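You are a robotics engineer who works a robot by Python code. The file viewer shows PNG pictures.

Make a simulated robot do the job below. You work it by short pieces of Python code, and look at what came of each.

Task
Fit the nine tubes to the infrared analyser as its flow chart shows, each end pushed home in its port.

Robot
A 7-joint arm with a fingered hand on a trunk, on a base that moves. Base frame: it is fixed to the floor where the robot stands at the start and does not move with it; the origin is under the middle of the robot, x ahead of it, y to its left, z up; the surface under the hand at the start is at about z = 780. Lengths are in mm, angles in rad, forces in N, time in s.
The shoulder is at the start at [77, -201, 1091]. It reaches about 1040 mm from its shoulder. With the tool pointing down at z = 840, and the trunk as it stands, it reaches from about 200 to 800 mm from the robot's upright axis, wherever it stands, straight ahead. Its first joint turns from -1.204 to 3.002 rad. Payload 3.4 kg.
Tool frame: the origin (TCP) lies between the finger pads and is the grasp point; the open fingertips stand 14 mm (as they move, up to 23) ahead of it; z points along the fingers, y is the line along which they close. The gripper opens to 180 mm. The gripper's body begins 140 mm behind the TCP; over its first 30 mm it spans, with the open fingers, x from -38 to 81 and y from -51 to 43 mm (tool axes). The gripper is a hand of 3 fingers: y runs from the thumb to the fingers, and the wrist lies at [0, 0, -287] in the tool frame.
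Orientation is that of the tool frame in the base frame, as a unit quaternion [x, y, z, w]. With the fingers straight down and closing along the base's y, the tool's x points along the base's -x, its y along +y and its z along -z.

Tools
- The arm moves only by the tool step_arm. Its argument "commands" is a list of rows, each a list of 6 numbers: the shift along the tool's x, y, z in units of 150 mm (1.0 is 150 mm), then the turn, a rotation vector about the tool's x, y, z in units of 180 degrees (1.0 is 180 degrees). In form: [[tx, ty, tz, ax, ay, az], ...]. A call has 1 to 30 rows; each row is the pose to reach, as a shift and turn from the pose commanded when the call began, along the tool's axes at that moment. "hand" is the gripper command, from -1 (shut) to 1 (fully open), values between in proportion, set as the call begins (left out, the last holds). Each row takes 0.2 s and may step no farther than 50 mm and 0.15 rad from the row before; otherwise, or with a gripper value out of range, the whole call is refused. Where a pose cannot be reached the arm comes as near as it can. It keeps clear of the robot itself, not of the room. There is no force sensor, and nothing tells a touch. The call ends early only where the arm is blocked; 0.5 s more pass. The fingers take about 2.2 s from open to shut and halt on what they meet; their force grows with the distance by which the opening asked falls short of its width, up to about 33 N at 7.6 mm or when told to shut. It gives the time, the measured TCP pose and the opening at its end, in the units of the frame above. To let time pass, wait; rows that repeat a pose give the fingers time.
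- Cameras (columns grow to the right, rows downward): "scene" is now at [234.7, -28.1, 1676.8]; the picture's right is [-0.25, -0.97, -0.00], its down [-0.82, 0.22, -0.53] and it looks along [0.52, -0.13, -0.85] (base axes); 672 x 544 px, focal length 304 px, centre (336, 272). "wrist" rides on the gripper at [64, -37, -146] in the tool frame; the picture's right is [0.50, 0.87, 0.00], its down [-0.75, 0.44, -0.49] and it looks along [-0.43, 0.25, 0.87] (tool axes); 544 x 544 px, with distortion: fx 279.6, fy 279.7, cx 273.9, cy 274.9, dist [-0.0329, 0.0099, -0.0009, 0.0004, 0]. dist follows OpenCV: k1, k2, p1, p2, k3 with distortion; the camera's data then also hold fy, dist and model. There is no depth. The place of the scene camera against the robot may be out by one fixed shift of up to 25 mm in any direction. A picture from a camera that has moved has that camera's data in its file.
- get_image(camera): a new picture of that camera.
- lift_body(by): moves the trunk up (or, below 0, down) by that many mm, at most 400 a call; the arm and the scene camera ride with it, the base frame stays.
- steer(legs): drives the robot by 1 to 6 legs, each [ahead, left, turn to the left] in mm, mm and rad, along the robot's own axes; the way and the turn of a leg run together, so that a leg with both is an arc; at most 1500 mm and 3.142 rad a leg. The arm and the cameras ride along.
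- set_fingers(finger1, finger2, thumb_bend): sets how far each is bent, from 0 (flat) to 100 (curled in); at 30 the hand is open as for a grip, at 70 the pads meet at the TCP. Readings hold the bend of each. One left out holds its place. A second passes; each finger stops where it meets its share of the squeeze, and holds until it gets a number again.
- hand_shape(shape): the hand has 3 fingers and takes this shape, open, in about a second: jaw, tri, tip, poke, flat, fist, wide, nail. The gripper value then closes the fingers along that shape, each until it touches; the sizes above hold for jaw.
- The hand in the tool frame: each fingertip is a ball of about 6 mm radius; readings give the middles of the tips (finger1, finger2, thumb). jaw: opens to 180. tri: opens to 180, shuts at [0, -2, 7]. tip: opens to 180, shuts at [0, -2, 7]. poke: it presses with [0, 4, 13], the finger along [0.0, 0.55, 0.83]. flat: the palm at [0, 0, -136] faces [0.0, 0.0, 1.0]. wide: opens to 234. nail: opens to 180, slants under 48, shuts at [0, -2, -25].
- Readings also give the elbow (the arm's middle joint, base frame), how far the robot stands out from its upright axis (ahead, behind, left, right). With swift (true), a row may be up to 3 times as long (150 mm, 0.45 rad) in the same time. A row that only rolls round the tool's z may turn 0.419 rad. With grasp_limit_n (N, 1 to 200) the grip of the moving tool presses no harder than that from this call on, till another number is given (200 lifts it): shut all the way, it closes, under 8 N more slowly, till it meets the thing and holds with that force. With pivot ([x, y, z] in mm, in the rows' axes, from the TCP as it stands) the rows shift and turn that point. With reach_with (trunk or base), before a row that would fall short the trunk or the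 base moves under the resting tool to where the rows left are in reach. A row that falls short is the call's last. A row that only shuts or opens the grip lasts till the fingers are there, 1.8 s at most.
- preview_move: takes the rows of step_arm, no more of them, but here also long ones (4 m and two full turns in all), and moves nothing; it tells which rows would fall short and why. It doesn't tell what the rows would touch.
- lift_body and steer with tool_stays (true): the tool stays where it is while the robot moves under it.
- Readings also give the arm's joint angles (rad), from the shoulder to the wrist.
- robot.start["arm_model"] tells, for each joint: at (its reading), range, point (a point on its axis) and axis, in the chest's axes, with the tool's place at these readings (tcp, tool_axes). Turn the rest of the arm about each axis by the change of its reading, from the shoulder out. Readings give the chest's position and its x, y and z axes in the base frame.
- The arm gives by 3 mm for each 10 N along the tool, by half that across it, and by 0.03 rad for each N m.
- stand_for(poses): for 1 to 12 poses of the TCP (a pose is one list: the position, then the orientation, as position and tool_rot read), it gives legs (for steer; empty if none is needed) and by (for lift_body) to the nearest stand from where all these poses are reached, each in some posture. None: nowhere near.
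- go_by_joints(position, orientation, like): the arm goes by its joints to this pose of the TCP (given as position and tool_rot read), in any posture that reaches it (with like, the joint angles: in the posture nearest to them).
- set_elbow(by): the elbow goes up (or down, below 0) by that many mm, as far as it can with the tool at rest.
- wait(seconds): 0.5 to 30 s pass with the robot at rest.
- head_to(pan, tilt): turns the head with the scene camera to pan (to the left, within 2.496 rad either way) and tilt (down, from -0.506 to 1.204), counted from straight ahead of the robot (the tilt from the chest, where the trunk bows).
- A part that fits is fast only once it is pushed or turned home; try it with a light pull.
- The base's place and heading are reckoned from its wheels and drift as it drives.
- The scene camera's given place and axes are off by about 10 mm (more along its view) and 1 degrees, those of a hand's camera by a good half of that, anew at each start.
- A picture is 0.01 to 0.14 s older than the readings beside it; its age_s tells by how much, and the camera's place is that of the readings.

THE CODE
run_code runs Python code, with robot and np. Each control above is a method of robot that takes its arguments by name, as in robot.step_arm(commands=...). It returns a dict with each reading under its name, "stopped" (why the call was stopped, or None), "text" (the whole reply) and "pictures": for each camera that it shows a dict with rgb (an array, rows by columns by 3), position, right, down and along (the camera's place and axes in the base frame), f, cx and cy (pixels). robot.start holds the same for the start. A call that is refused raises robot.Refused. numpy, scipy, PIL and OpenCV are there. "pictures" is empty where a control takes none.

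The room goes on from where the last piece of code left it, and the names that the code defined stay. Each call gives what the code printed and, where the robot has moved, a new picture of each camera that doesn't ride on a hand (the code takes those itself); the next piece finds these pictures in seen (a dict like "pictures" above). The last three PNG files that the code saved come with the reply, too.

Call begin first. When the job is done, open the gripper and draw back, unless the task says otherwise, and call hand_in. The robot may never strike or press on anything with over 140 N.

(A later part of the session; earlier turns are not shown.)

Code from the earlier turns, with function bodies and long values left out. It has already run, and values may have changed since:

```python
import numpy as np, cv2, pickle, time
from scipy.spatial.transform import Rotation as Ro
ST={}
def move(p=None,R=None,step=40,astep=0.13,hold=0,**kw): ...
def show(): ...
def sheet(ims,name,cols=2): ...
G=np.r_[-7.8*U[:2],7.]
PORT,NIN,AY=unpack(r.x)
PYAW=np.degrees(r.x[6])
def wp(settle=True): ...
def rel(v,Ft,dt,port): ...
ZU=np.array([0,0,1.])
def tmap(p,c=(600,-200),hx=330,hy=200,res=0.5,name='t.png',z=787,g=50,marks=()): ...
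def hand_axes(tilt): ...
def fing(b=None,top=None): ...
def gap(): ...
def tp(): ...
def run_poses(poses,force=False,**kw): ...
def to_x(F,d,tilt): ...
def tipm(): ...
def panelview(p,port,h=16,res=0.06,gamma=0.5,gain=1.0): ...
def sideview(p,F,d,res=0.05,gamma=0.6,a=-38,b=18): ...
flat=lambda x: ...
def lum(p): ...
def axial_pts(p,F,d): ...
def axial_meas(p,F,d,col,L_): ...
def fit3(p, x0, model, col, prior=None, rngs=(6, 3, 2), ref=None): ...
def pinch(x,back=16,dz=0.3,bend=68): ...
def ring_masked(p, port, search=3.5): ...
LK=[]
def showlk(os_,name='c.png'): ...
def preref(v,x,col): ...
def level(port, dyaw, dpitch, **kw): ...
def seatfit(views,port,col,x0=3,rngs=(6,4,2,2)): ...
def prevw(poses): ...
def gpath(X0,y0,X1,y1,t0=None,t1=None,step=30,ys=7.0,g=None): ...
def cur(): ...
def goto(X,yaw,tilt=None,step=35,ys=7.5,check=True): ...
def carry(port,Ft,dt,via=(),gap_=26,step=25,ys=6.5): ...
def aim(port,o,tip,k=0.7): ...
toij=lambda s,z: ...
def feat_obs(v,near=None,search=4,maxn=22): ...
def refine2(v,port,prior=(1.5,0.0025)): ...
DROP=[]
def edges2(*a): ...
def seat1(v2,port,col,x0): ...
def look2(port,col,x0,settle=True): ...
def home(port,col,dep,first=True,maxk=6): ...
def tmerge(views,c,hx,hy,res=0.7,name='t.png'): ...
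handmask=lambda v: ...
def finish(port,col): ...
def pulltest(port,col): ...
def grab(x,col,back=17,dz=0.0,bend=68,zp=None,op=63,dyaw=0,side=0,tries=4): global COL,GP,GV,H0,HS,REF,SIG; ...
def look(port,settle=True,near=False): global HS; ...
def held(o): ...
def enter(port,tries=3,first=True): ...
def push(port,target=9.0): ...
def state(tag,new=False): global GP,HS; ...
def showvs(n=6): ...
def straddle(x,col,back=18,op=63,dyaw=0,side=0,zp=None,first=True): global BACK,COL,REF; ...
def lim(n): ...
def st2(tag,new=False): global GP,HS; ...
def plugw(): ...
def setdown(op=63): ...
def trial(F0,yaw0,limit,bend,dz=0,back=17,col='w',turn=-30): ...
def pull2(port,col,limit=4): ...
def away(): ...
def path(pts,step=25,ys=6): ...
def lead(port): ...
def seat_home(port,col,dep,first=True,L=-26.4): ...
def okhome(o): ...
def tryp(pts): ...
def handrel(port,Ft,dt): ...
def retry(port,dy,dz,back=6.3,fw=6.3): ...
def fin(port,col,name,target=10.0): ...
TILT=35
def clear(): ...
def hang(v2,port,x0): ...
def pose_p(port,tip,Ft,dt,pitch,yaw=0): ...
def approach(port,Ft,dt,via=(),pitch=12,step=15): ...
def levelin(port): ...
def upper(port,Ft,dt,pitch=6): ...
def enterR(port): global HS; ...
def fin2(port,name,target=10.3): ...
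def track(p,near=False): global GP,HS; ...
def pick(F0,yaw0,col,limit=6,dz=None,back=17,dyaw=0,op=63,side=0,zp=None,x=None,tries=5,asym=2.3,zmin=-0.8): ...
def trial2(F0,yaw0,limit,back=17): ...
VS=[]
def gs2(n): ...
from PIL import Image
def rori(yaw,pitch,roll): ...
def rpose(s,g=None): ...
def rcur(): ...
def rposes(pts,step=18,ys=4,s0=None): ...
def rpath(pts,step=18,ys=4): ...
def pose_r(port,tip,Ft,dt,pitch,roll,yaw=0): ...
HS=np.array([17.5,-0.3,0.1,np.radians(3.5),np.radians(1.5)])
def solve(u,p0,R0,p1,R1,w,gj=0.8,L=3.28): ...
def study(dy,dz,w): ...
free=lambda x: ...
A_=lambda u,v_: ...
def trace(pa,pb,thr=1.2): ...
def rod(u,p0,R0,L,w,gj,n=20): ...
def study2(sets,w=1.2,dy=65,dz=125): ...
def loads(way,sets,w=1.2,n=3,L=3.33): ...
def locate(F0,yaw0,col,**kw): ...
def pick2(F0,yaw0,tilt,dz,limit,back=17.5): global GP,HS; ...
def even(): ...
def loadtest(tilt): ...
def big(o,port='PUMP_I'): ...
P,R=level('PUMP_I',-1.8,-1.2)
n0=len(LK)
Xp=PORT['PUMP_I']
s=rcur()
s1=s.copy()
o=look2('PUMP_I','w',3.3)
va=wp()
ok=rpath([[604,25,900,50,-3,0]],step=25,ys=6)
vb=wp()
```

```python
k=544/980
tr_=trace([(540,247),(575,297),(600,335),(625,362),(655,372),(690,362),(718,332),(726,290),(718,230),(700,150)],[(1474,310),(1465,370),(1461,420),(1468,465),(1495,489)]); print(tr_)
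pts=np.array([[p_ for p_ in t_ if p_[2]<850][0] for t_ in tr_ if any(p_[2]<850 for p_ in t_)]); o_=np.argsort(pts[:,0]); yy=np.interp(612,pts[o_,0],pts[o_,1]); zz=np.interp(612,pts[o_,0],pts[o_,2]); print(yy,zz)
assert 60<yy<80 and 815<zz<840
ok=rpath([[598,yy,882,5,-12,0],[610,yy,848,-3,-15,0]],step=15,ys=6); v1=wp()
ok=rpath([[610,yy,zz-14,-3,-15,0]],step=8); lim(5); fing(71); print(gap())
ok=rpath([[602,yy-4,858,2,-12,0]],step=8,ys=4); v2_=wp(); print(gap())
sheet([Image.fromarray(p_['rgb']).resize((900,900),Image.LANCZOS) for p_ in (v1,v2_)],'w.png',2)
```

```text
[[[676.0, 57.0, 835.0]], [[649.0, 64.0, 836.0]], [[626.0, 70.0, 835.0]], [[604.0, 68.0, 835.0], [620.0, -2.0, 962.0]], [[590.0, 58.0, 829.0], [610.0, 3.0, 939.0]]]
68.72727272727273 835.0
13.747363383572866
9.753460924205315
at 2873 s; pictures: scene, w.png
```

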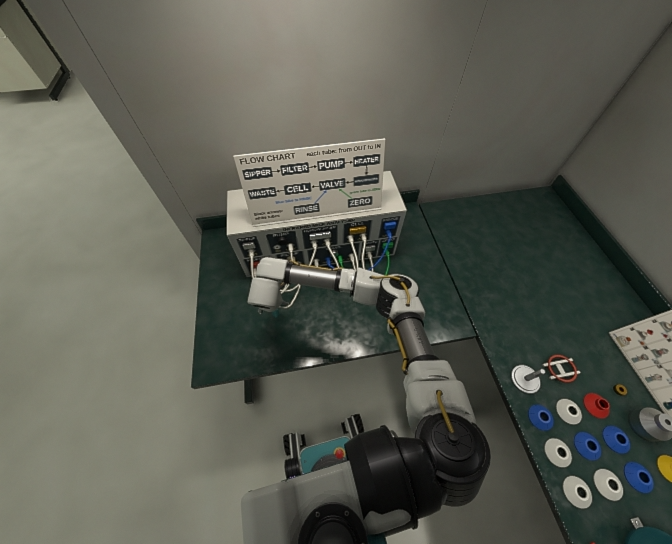

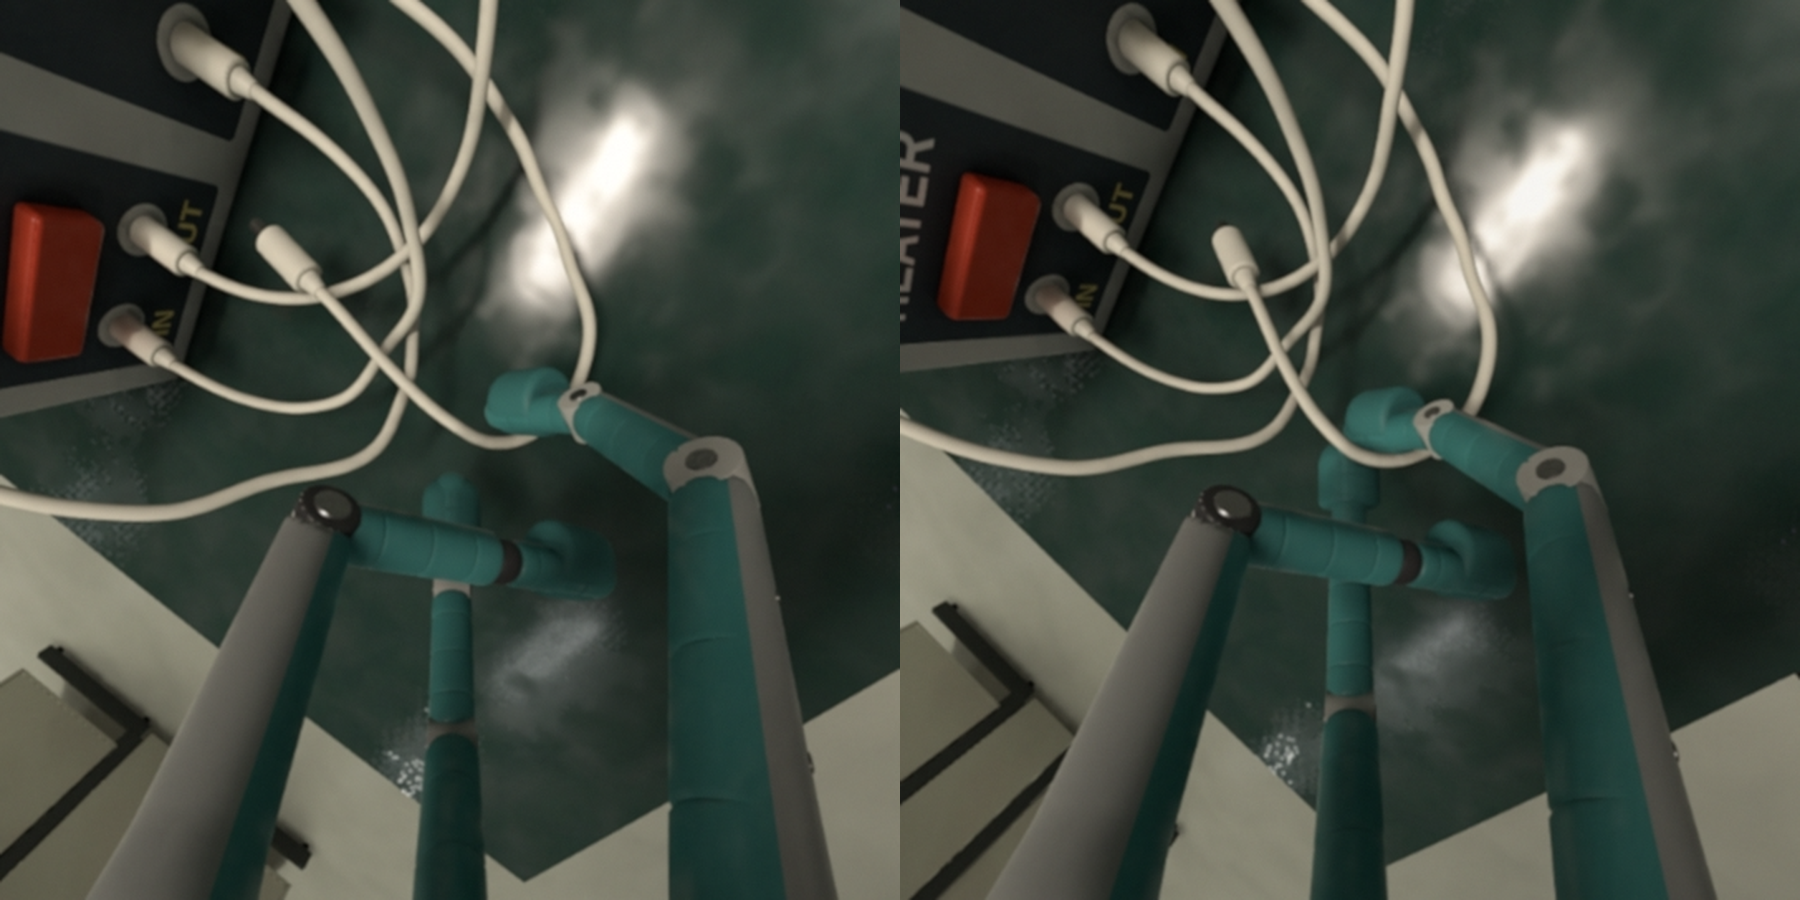

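```python
ims=[]
for s in [[570,55,885,15,-10,0],[542,40,888,45,-8,0],[525,10,878,80,-6,0],[518,-28,862,108,-5,0],[530,15,850,115,-3,0]]:
    ok=rpath([s],step=9,ys=4); p_=wp(False); ims.append(Image.fromarray(p_['rgb']).resize((620,620),Image.LANCZOS)); print(ok,round(gap(),1),np.round(ST['r']['joint angles'],2))
    if gap()>15.5 or not ok: break
sheet(ims,'w.png',3)
```

```text
True 9.8 [ 1.2   0.39 -1.41  1.67 -2.29  1.37  1.01]
True 12.2 [ 1.22  0.58 -1.45  1.76 -2.08  1.11  0.43]
True 10.7 [ 1.16  0.69 -1.46  1.62 -1.64  0.98 -0.56]
True 9.8 [ 1.12  0.66 -1.42  1.39 -1.39  1.19 -1.3 ]
True 9.8 [ 1.12  0.52 -1.42  1.22 -1.35  1.24 -1.45]
at 2885 s; pictures: scene, w.png
```

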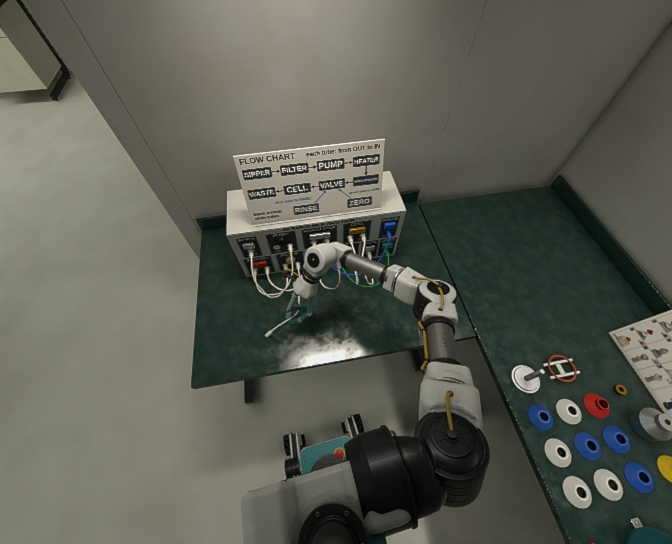

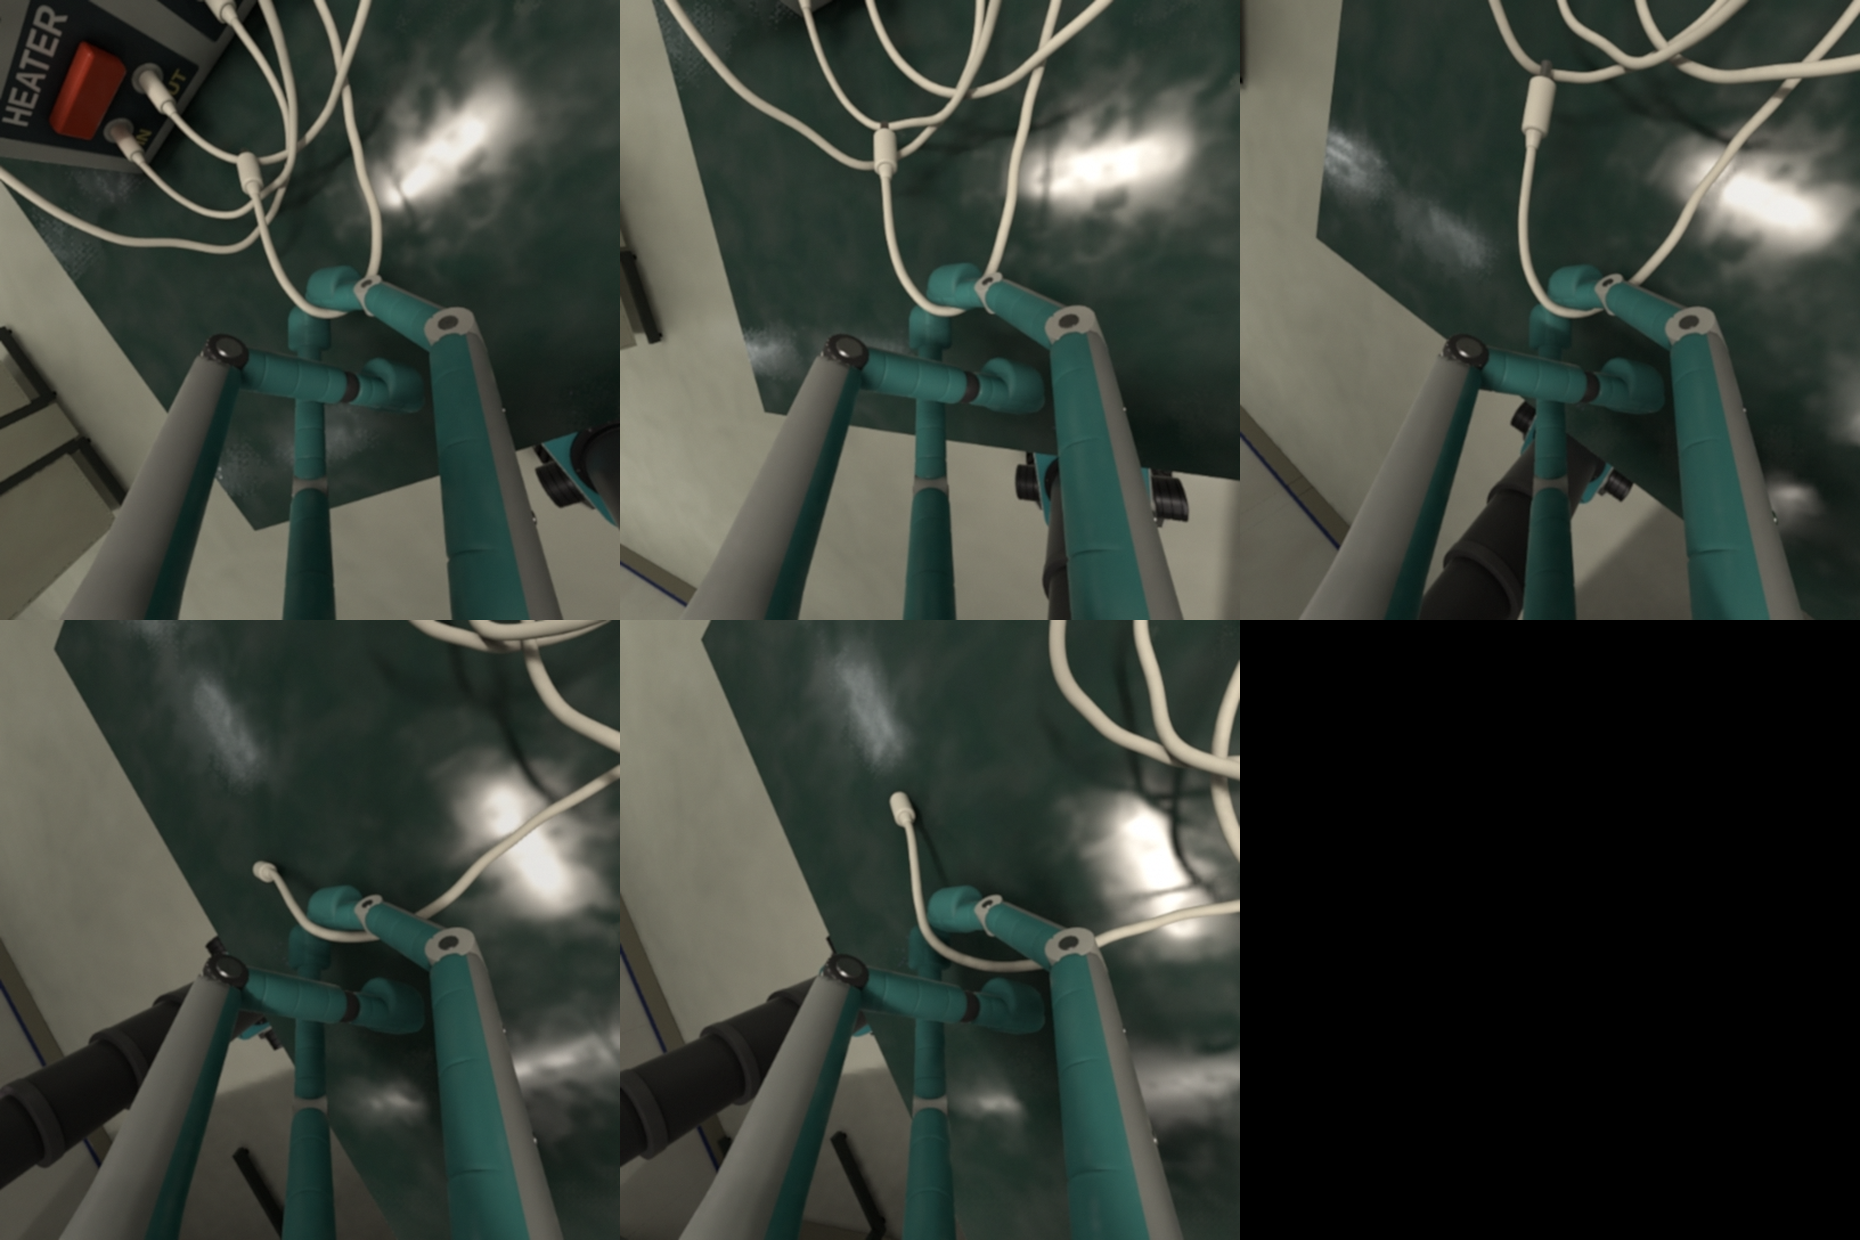

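```python
ok=rpath([[526,15,820,112,-3,0],[526,15,797,110,-3,0]],step=10,ys=4); fing(60)
ok=rpath([[526,15,860,110,-3,0],[495,55,885,100,-3,0]],step=14); v=wp(); tmap(v,(560,70),150,110,0.35); show()
```

```text
p [493.6  57.  895.8] z [-0.094  0.526 -0.845] w 49.6 bend [60.0, 60.0, 100.0] tips [[24.8, 15.6, 6.6], [-25.3, 13.9, 6.9], [-0.2, 53.2, -38.1]] q [1.157, 0.599, -1.454, 1.531, -1.466, 1.07, -0.956] elbow [332.5, -389.8, 1170.9] t 2891.6
at 2892 s; pictures: scene, t.png
```

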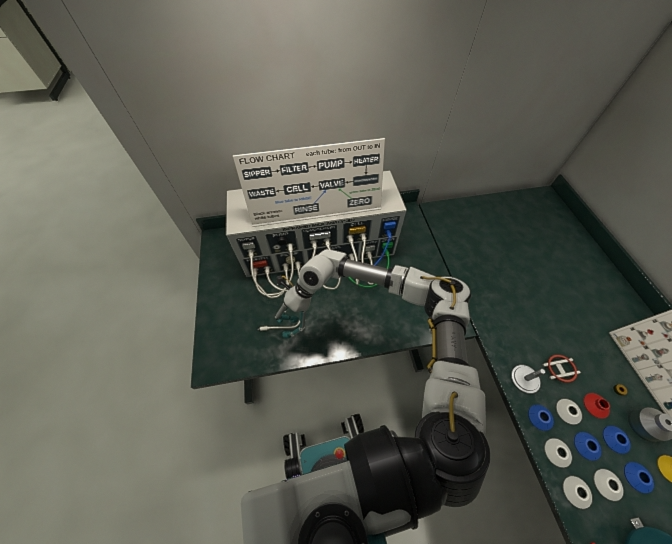

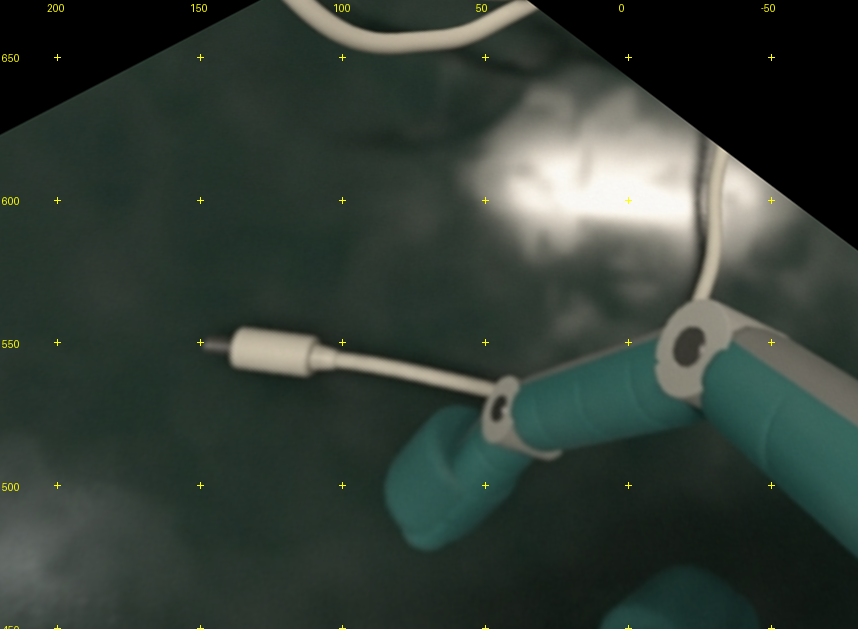

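```python
fing(63)
Ft,dt=pick([549,136,789],84,'w',limit=12,dz=0.15,back=17.5,op=63,asym=2.0,zmin=-1.2,tries=5); n0=len(VS)-1
move(ST['cp']+ZU*7,step=4); st2('up'); print(ST['r']['bend'])
for L_ in (18,25):
    lim(L_); st2('lim%d'%L_); print(ST['r']['bend'])
    fing(71); st2('fing'); print(ST['r']['bend'],ST['r']['text'][:200])
    if gap()<17: break
showvs(min(8,len(VS)-n0)); Fw,yw=plugw(); print(Fw,yw)
setdown()
```

```text
loc [549.  134.3] 82.8 51 0.13 [[28, 9, 4, 10]]
 pre: z 789.1 lat -0.9 back 19.6 n 44 0.11
shut   h [17.7 -0.7 -1. ] [-1.3  1.8] 36 0.13 open 19.9 f1 [ 0.7 -9.1 -0.8] f2 [ 1.7 10.8 -0.2] plugz 788.0
up     h [17.4 -0.2  0.2] [-0.9  0.9] 35 0.13 open 20.6 f1 [  1.  -10.4  -1.4] f2 [ 1.1 10.2 -0.3] plugz 795.3
[67.0, 67.0, 100.0]
lim18  h [17.3 -0.4  0.5] [-0.8  1.1] 36 0.12 open 20.6 f1 [  1.  -10.4  -1.4] f2 [ 1.1 10.2 -0.3] plugz 795.4
[67.0, 67.0, 100.0]
fing   h [17.2 -0.3 -1.4] [-19.1   3.8] 26 0.27 open 21.2 f1 [ 0.2 -7.3  0.3] f2 [ 6.8 12.6  3.3] plugz 796.2
[69.0, 68.0, 100.0] t: 2904.5
position: [547.5, 120.8, 805.7]
tool_rot: [0.952, -0.06, 0.016, -0.3]
grip_width: 50.4
shape: fingers
bend: [69.0, 68.0, 100.0]
fingertips: [[7.3, 6.7, 6.9], [-12.6, -0.4, 8.2], [-0.2, 53.2,
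lim25  h [16.6 -0.7 -8.4] [-6.1 -7.2] 7 0.23 open 9.6 f1 [ 9.2  1.5 12.2] f2 [3.5 0.4 4.5] plugz 796.4
[74.0, 72.0, 100.0]
fing   h [11.9 -0.7 -4. ] [-11.8 -15.4] 9 0.66 open 9.2 f1 [ 8.  -2.4  9.5] f2 [2.9 1.4 2.9] plugz 799.8
[72.0, 71.0, 100.0] t: 2908.3
position: [547.7, 119.5, 807.1]
tool_rot: [0.952, -0.06, 0.017, -0.301]
grip_width: 57.1
shape: fingers
bend: [72.0, 71.0, 100.0]
fingertips: [[2.4, -5.0, 3.8], [-1.4, 3.0, 6.3], [-0.2, 53.2
[552.95  133.573 796.716] 71.1139011593581
at 2912 s; pictures: scene, c.png
```

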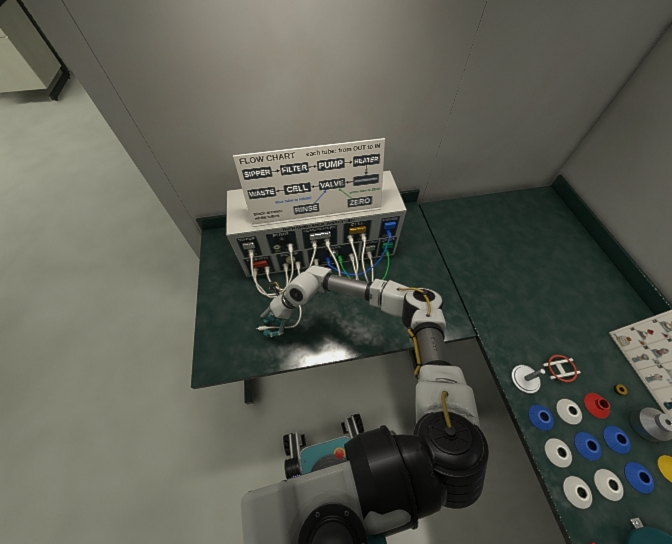

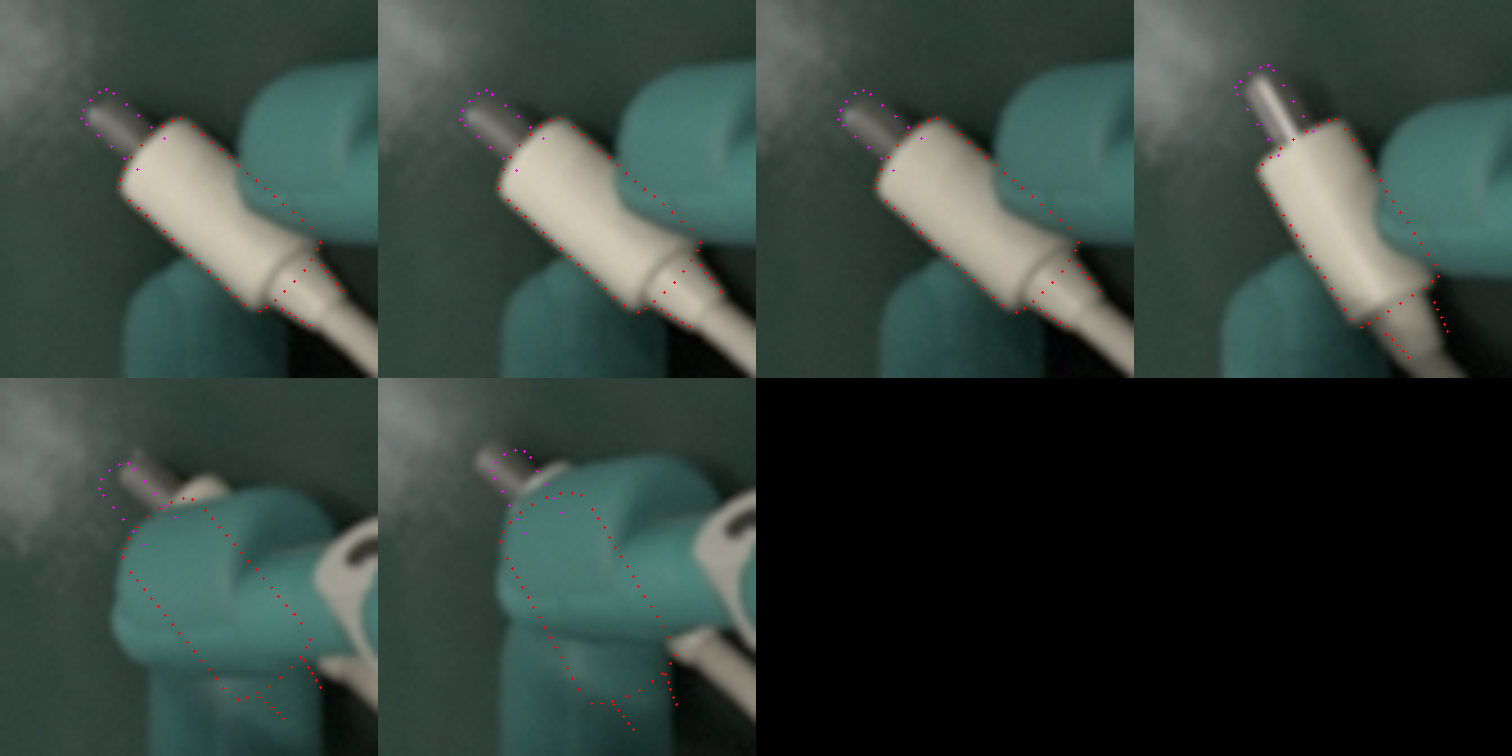

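```python
path([[540,80,830,82,35]],step=15,ys=5); v=wp(); tmap(v,(550,120),80,60,0.2)
x,v,info=locate([550,135],82,'w'); F0=[x[0],x[1],789]; yw=np.degrees(x[2])
for tr in range(4):
    Ft,dt=pick(F0,yw,'w',limit=12,dz=0.15,back=18.3,op=63,asym=1.8,zmin=-0.7,tries=5)
    tt=(np.array(ST['r']['fingertips'])-G)@hand_axes(TILT)
    if tt[0,2]>tt[1,2]-1.2 and tt[0,0]-tt[1,0]>-1.2 and gap()<22.3 and np.degrees(HS[3])>-1.5: break
    Fw,yw=plugw(); F0=[Fw[0],Fw[1],789]; print('again'); fing(63); move(ST['cp']+ZU*20,step=15)
move(ST['cp']+ZU*12,step=5); Ft,dt=st2('up'); showvs(2)
```

```text
loc [551.5 140.6] 81.7 51 0.17 [[28, 9, 4, 10]]
loc [553.2 139.8] 81.8 51 0.15 [[28, 9, 4, 10]]
 pre: z 788.4 lat 0.7 back 20.0 n 47 0.21
shut   h [19.6 -0.3  0.2] [0.7 0. ] 36 0.12 open 21.2 f1 [  2.5 -10.4  -0.7] f2 [ 2.2 10.8 -1.8] plugz 788.1
up     h [19.7 -0.3  0.2] [1.  0.1] 36 0.1 open 21.0 f1 [  1.4 -10.2  -1.8] f2 [ 2.2 10.8 -1.8] plugz 800.8
at 2924 s; pictures: scene, t.png, c.png
```

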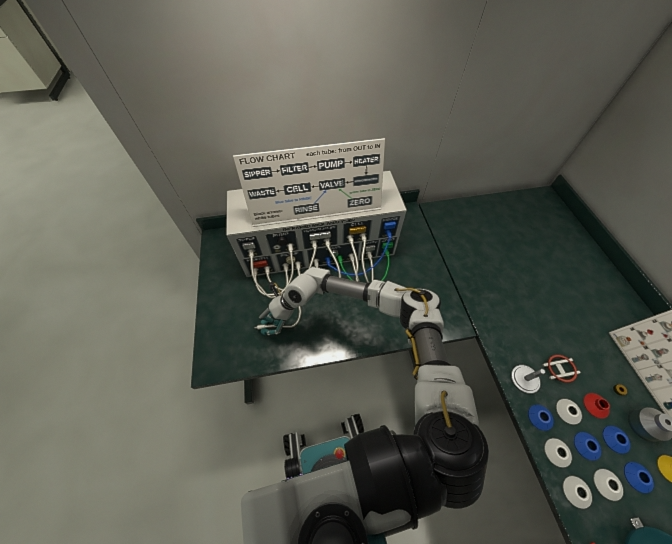

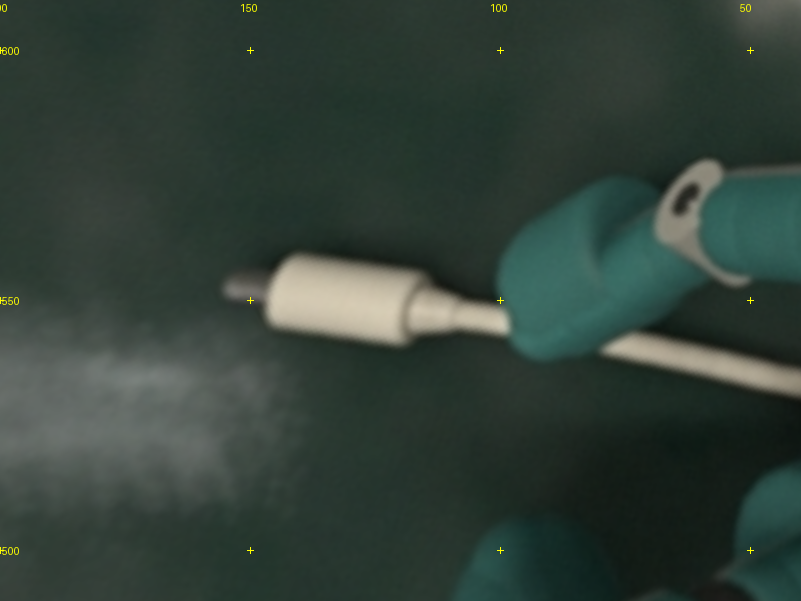

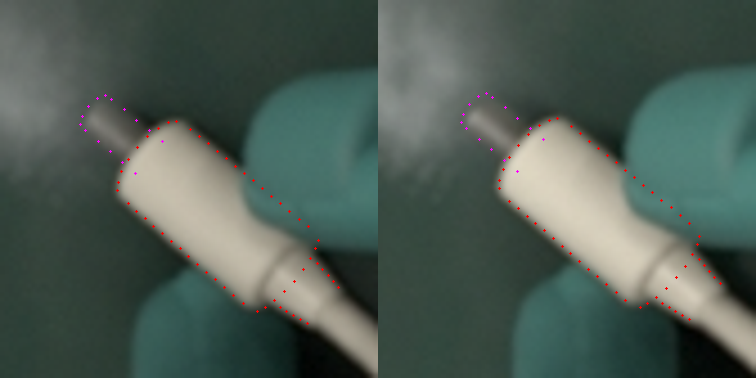

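```python
n0=len(VS)
for ss in [[[565,105,850,64,6,-2],[598,92,915,35,15,-2]],[[645,52,948,10,18,13]],[[690,26,950,-3,15,26]],[[720,17,949,-4,12,31]]]:
    ok=rpath(ss,step=14,ys=3.5); Ft,dt=st2('w'); print(ok,np.round(ST['r']['joint angles'],2))
    if not(ok and gap()>19.5 and HS[2]>-1.8 and abs(np.degrees(HS[4]))<8 and abs(np.degrees(HS[3]))<9): break
showvs(len(VS)-n0)
```

```text
w      h [19.8 -0.4  0. ] [1.9 4.5] 32 0.04 open 21.0 f1 [  1.4 -10.2  -1.8] f2 [ 2.2 10.8 -1.8] plugz 914.2
True [ 0.98  0.54 -1.26  1.88 -2.65  1.02  0.75]
w      h [19.9  0.   0.1] [1.  3.5] 31 0.22 open 21.0 f1 [  1.4 -10.2  -1.8] f2 [ 2.2 10.8 -1.8] plugz 946.9
True [ 0.89  0.54 -1.08  1.89 -2.76  1.11  1.08]
w      h [19.8  0.1 -0.1] [-0.2  1.7] 29 0.24 open 21.0 f1 [  1.4 -10.2  -1.8] f2 [ 2.2 10.8 -1.8] plugz 949.3
True [ 0.85  0.55 -0.98  1.78 -2.72  1.    1.22]
w      h [19.8  0.3 -0.3] [-0.6  1.6] 31 0.23 open 21.0 f1 [  1.4 -10.2  -1.8] f2 [ 2.2 10.8 -1.8] plugz 946.4
True [ 0.87  0.55 -0.96  1.64 -2.57  0.88  1.15]
at 2934 s; pictures: scene, c.png
```

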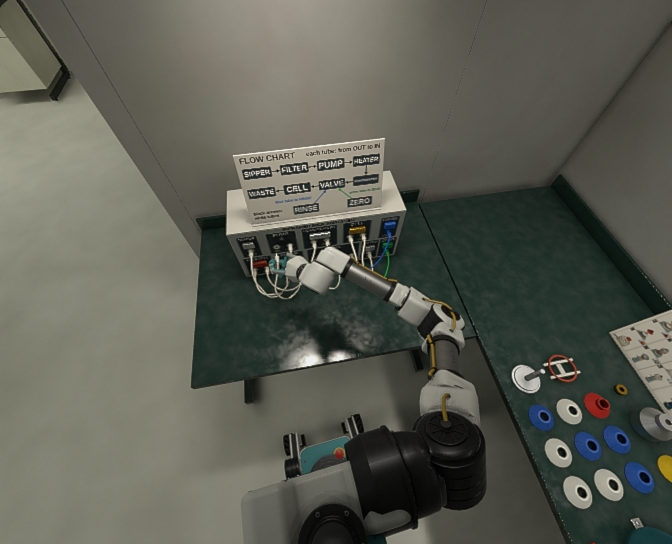

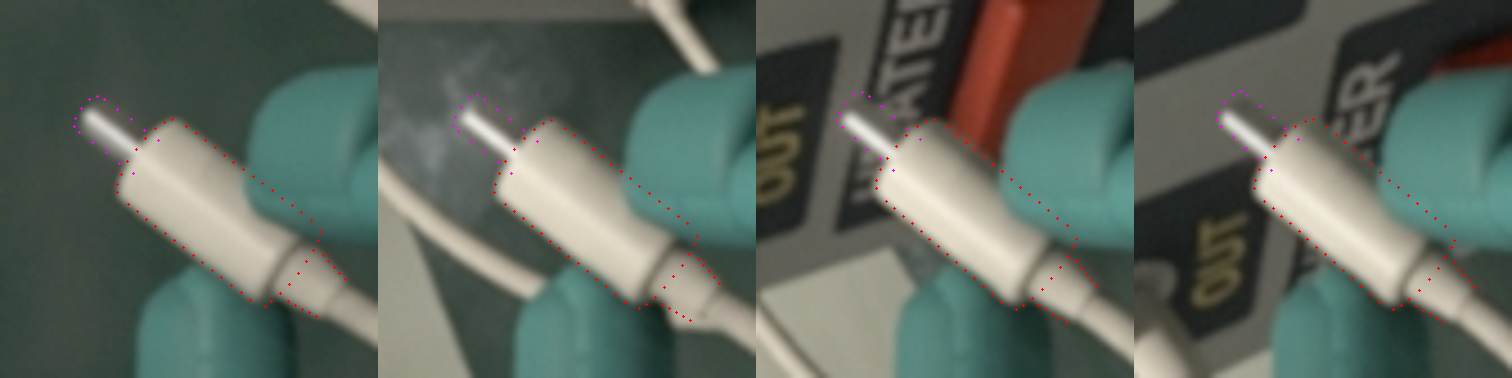

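```python
n0=len(LK)
P,R=pose_r('PUMP_I',-11.5,Ft,dt,7,31,yaw=-2); move(P+AY*0.8,R,step=5,astep=0.04)
o=look('PUMP_I')
if held(o) and abs(np.degrees(HS[4]))<7:
    e=o['e']; tipc=ST['cp']+ST['cR']@(o['Ft']+12*o['dt']); a=o['ang']
    Rr=Ro.from_rotvec(np.radians(np.clip(a[0]-1.5,-2,2))*ZU+np.radians(-np.clip(a[1]-5,0,3))*AY).as_matrix()
    P=tipc+Rr@(ST['cp']-tipc)-AY*e[1]-ZU*e[2]+NIN*(-8.3-e[0]); move(P,Rr@ST['cR'],step=2,astep=0.03)
    o=look('PUMP_I')
big(o); print(clear(),rcur().round(1),((np.array(ST['r']['fingertips'])-G)@hand_axes(TILT))[:2].round(1))
```

```text
h [19.7  0.2 -0.2] [-0.6  1.7] 28 0.21 ax 0.2 | tip [-12.2  -0.3  -0.6] [1.9 6.9] n 21 give [-0.6 -1.2 -0.7] open 21.0
  h [19.7  0.1 -0.3] [-1.  1.] 30 0.22 ax 0.4 | tip [-7.9  0.2 -0.2] [1.7 4.4] n 17 give [-0.2 -1.1 -0.3] open 21.0
knuckle 56.0 cam 98.9 tilt 43.9 [740.5  12.4 954.3  -4.6   4.   30.8] [[  1.4 -10.2  -1.8]
 [  2.2  10.8  -1.8]]
at 2938 s; pictures: scene, c.png
```

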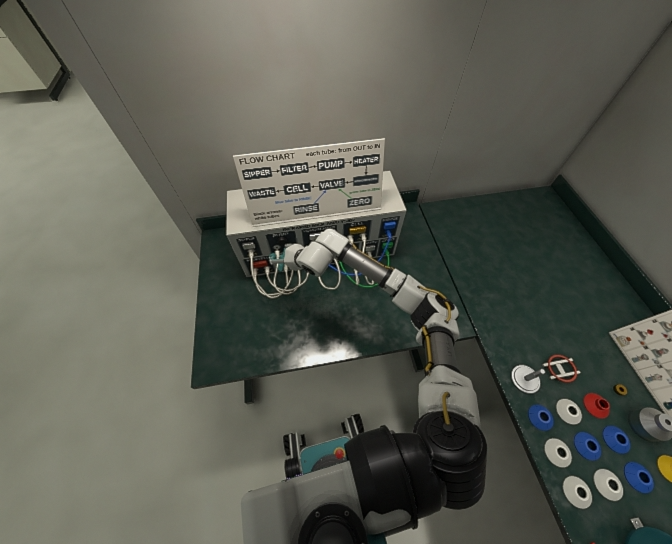

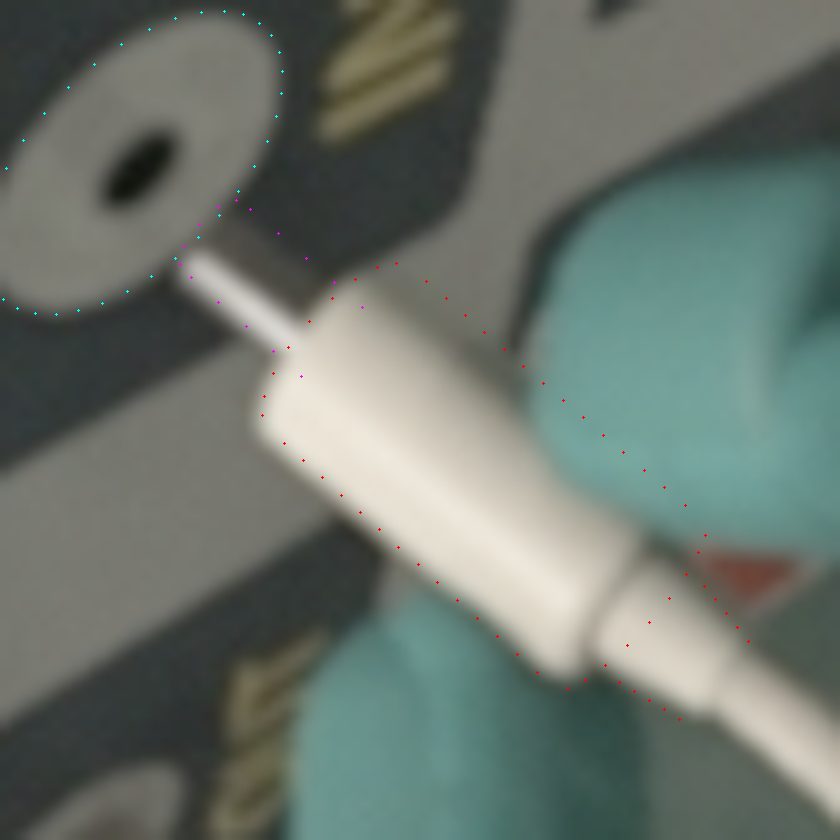

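```python
Ft,dt=o['Ft'],o['dt']; e=o['e']; P0=ST['cp'].copy(); n0=len(LK)
run_poses([(P0+NIN*(t-e[0]),ST['cR']) for t in (-5.5,-3.5,-2.2,-1.2,0,1,2,3.0)]); o=look('PUMP_I',near=True)
e2,a2=rel(o['v'],Ft,dt,'PUMP_I'); print('fixed',e2.round(1),a2.round(1))
if o['e'][0]>2.2 and HS[0]>19.0 and held(o):
    ps=[]
    for k_ in (1,2,3):
        P,R=level('PUMP_I',-1.6*k_/3,-3.6*k_/3); ps.append((P+NIN*3.0*k_/3,R))
    ps+=[(P+NIN*t,R) for t in (4.2,5.4)]
    run_poses(ps); DROP[:]=[1]
    try: o=look('PUMP_I',near=True)
    finally: DROP[:]=[]
print(clear()); showlk(LK[n0:][-4:])
Image.fromarray(o['v']['rgb']).resize((1088,1088),Image.LANCZOS).save('w.png')
```

```text
h [19.6  0.2 -0.2] [-2.4  2.5] 32 0.21 ax 3.4 | tip [2.2 1.1 0.3] [3.5 4.9] n 15 give [-0.9 -1.2 -0.2] open 21.0
fixed [ 2.3  0.  -0. ] [1.6 4.3]
  h [19.8  0.1 -0.3] [-2.4  5.2] 26 0.26 ax nan | tip [8.5 2.  0.9] [3.1 3.5] n 14 give [-0.1 -1.  -0.6] open 21.0
knuckle 34.0 cam 72.8 tilt 39.6
at 2942 s; pictures: scene, c.png, w.png
```

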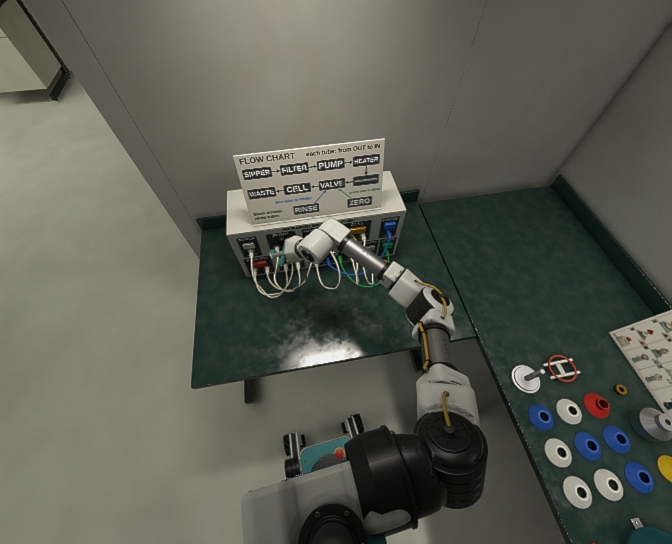

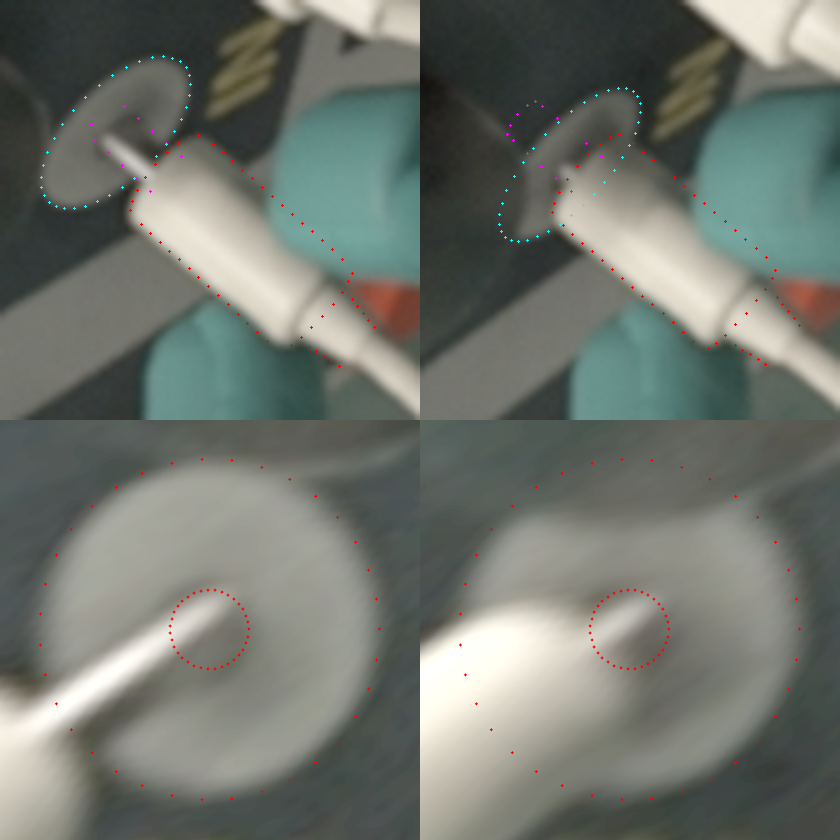

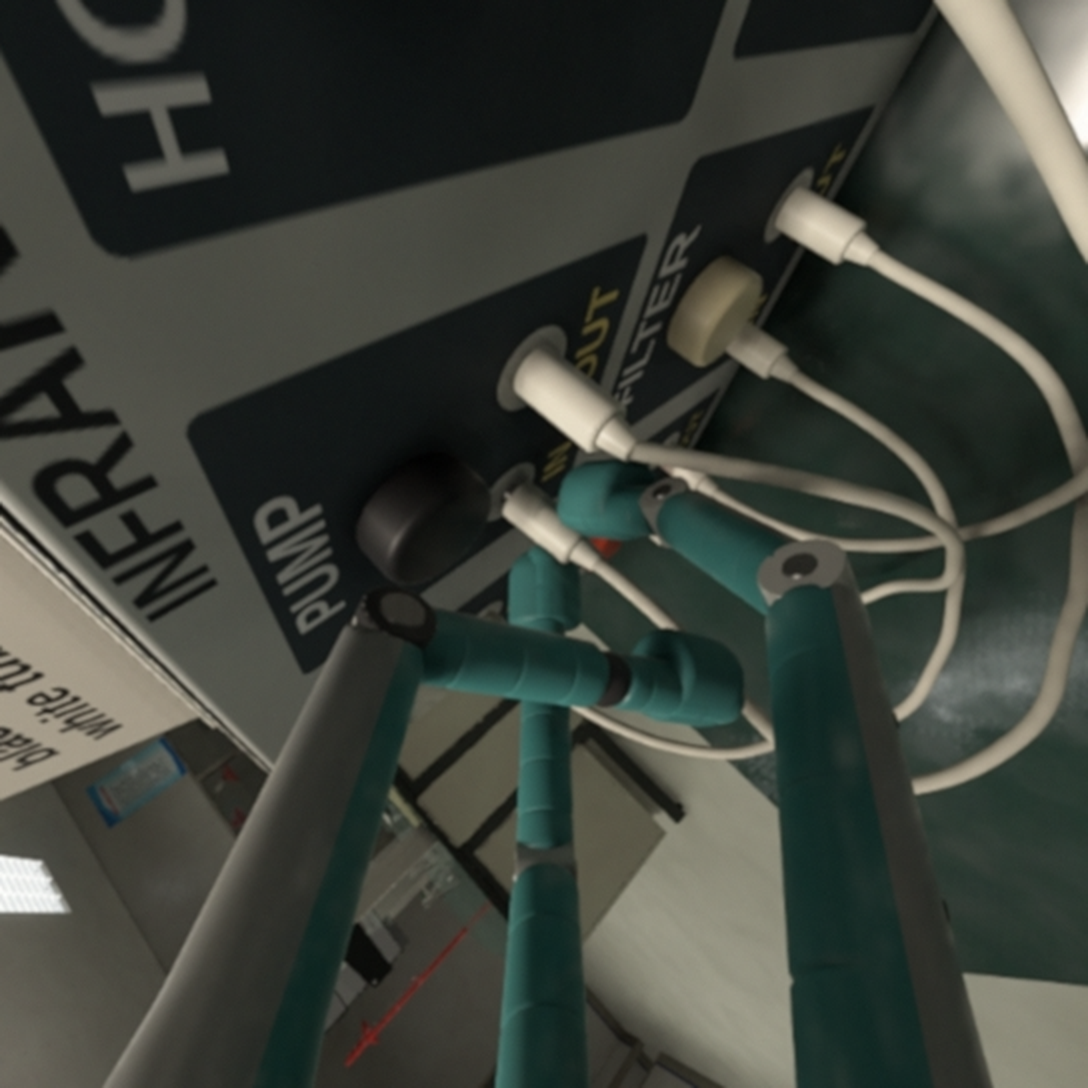

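```python
n0=len(LK); e2,a2=rel(o['v'],Ft,dt,'PUMP_I'); print('fixed',e2.round(1),a2.round(1))
P,R=level('PUMP_I',-0.4,-0.5)
run_poses([(P+NIN*t,R) for t in (2.5,6.0)]); DROP[:]=[1]
try: o=look('PUMP_I',near=True)
finally: DROP[:]=[]
print(clear(),((np.array(ST['r']['fingertips'])-G)@hand_axes(TILT))[:2].round(1)); big(o)
```

```text
fixed [ 8.5  0.2 -0.7] [-0.2  0.6]
  h [19.  -0.1 -0.1] [-4.7  4. ] 22 0.14 ax nan | tip [11.9  2.9  1.5] [4.5 0.6] n 10 give [-1.3 -0.7  0.8] open 21.9
knuckle 27.0 cam 65.0 tilt 39.0 [[  1.2 -10.1  -1.7]
 [  1.2  11.8  -1.5]]
at 2944 s; pictures: scene, c.png
```

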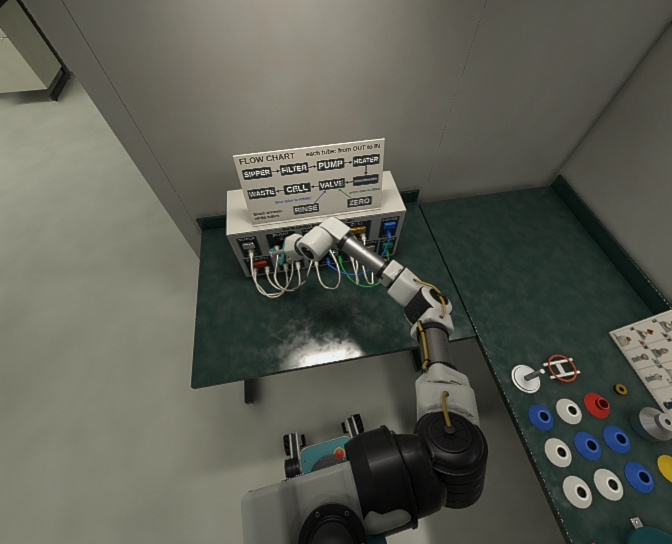

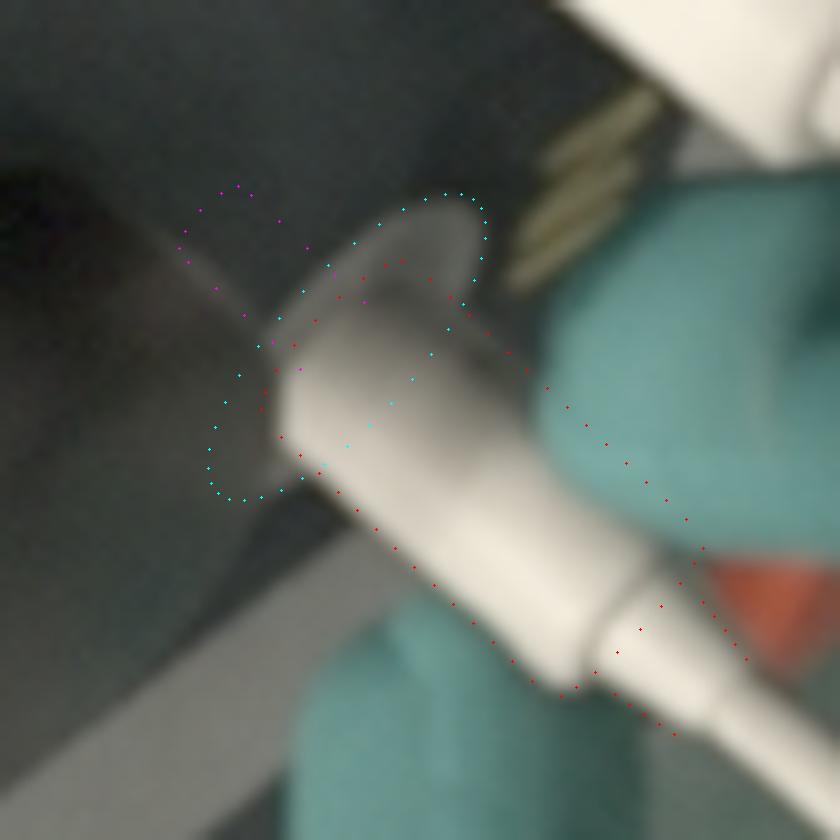

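```python
n0=len(LK); DROP[:]=[1]
try:
    move(ST['cp']+NIN*1.0,step=0.5); o=look('PUMP_I',near=True)
    move(ST['cp']-NIN*3.6,step=0.9); o=look('PUMP_I',near=True)
finally: DROP[:]=[]
showlk(LK[n0:])
```

```text
h [18.8 -0.1 -0.2] [-4.9  3.9] 24 0.22 ax nan | tip [11.9  3.   1.5] [4.6 0.4] n 9 give [-2.2 -0.6  0.9] open 21.9
  h [20.   0.1  0.2] [-4.7  3.3] 25 0.33 ax nan | tip [11.9  2.5  0.8] [4.1 0. ] n 13 give [-0.6 -1.1 -0.2] open 23.2
at 2947 s; pictures: scene, c.png
```

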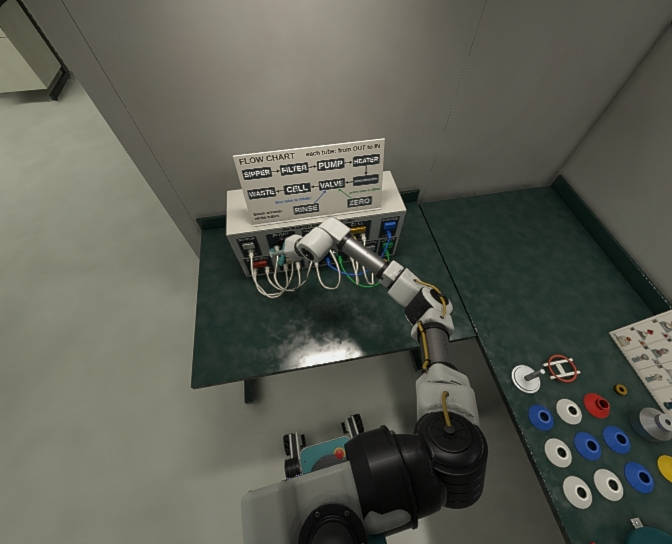

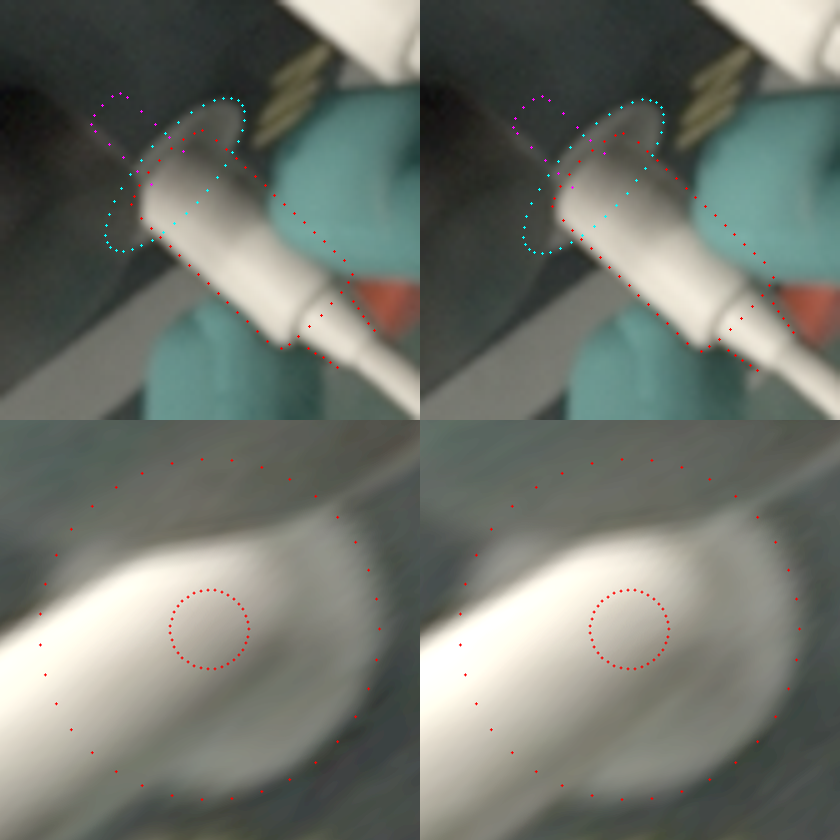

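```python
n0=len(LK); DROP[:]=[1]
try: move(ST['cp']-NIN*1.6,step=0.8); o=look('PUMP_I',near=True)
finally: DROP[:]=[]
if o['e'][0]>11.4:
    move(ST['cp']+NIN*1.2,step=0.6); fing(64); o=look2('PUMP_I','w',0.3)
showlk(LK[n0:])
```

```text
h [20.3 -0.3  0.1] [-4.8  3.2] 25 0.3 ax nan | tip [11.9  2.2  0.7] [ 4.2 -0.1] n 13 give [ 0.1 -1.4 -0.3] open 21.8
  seat gap -0.5 [-4.1 -0. ] 32 0.43 | tips [-22.8   1.1  -0.7] give [-0.2 -1.1 -0.6] open 33.7 n 14
at 2950 s; pictures: scene, c.png
```

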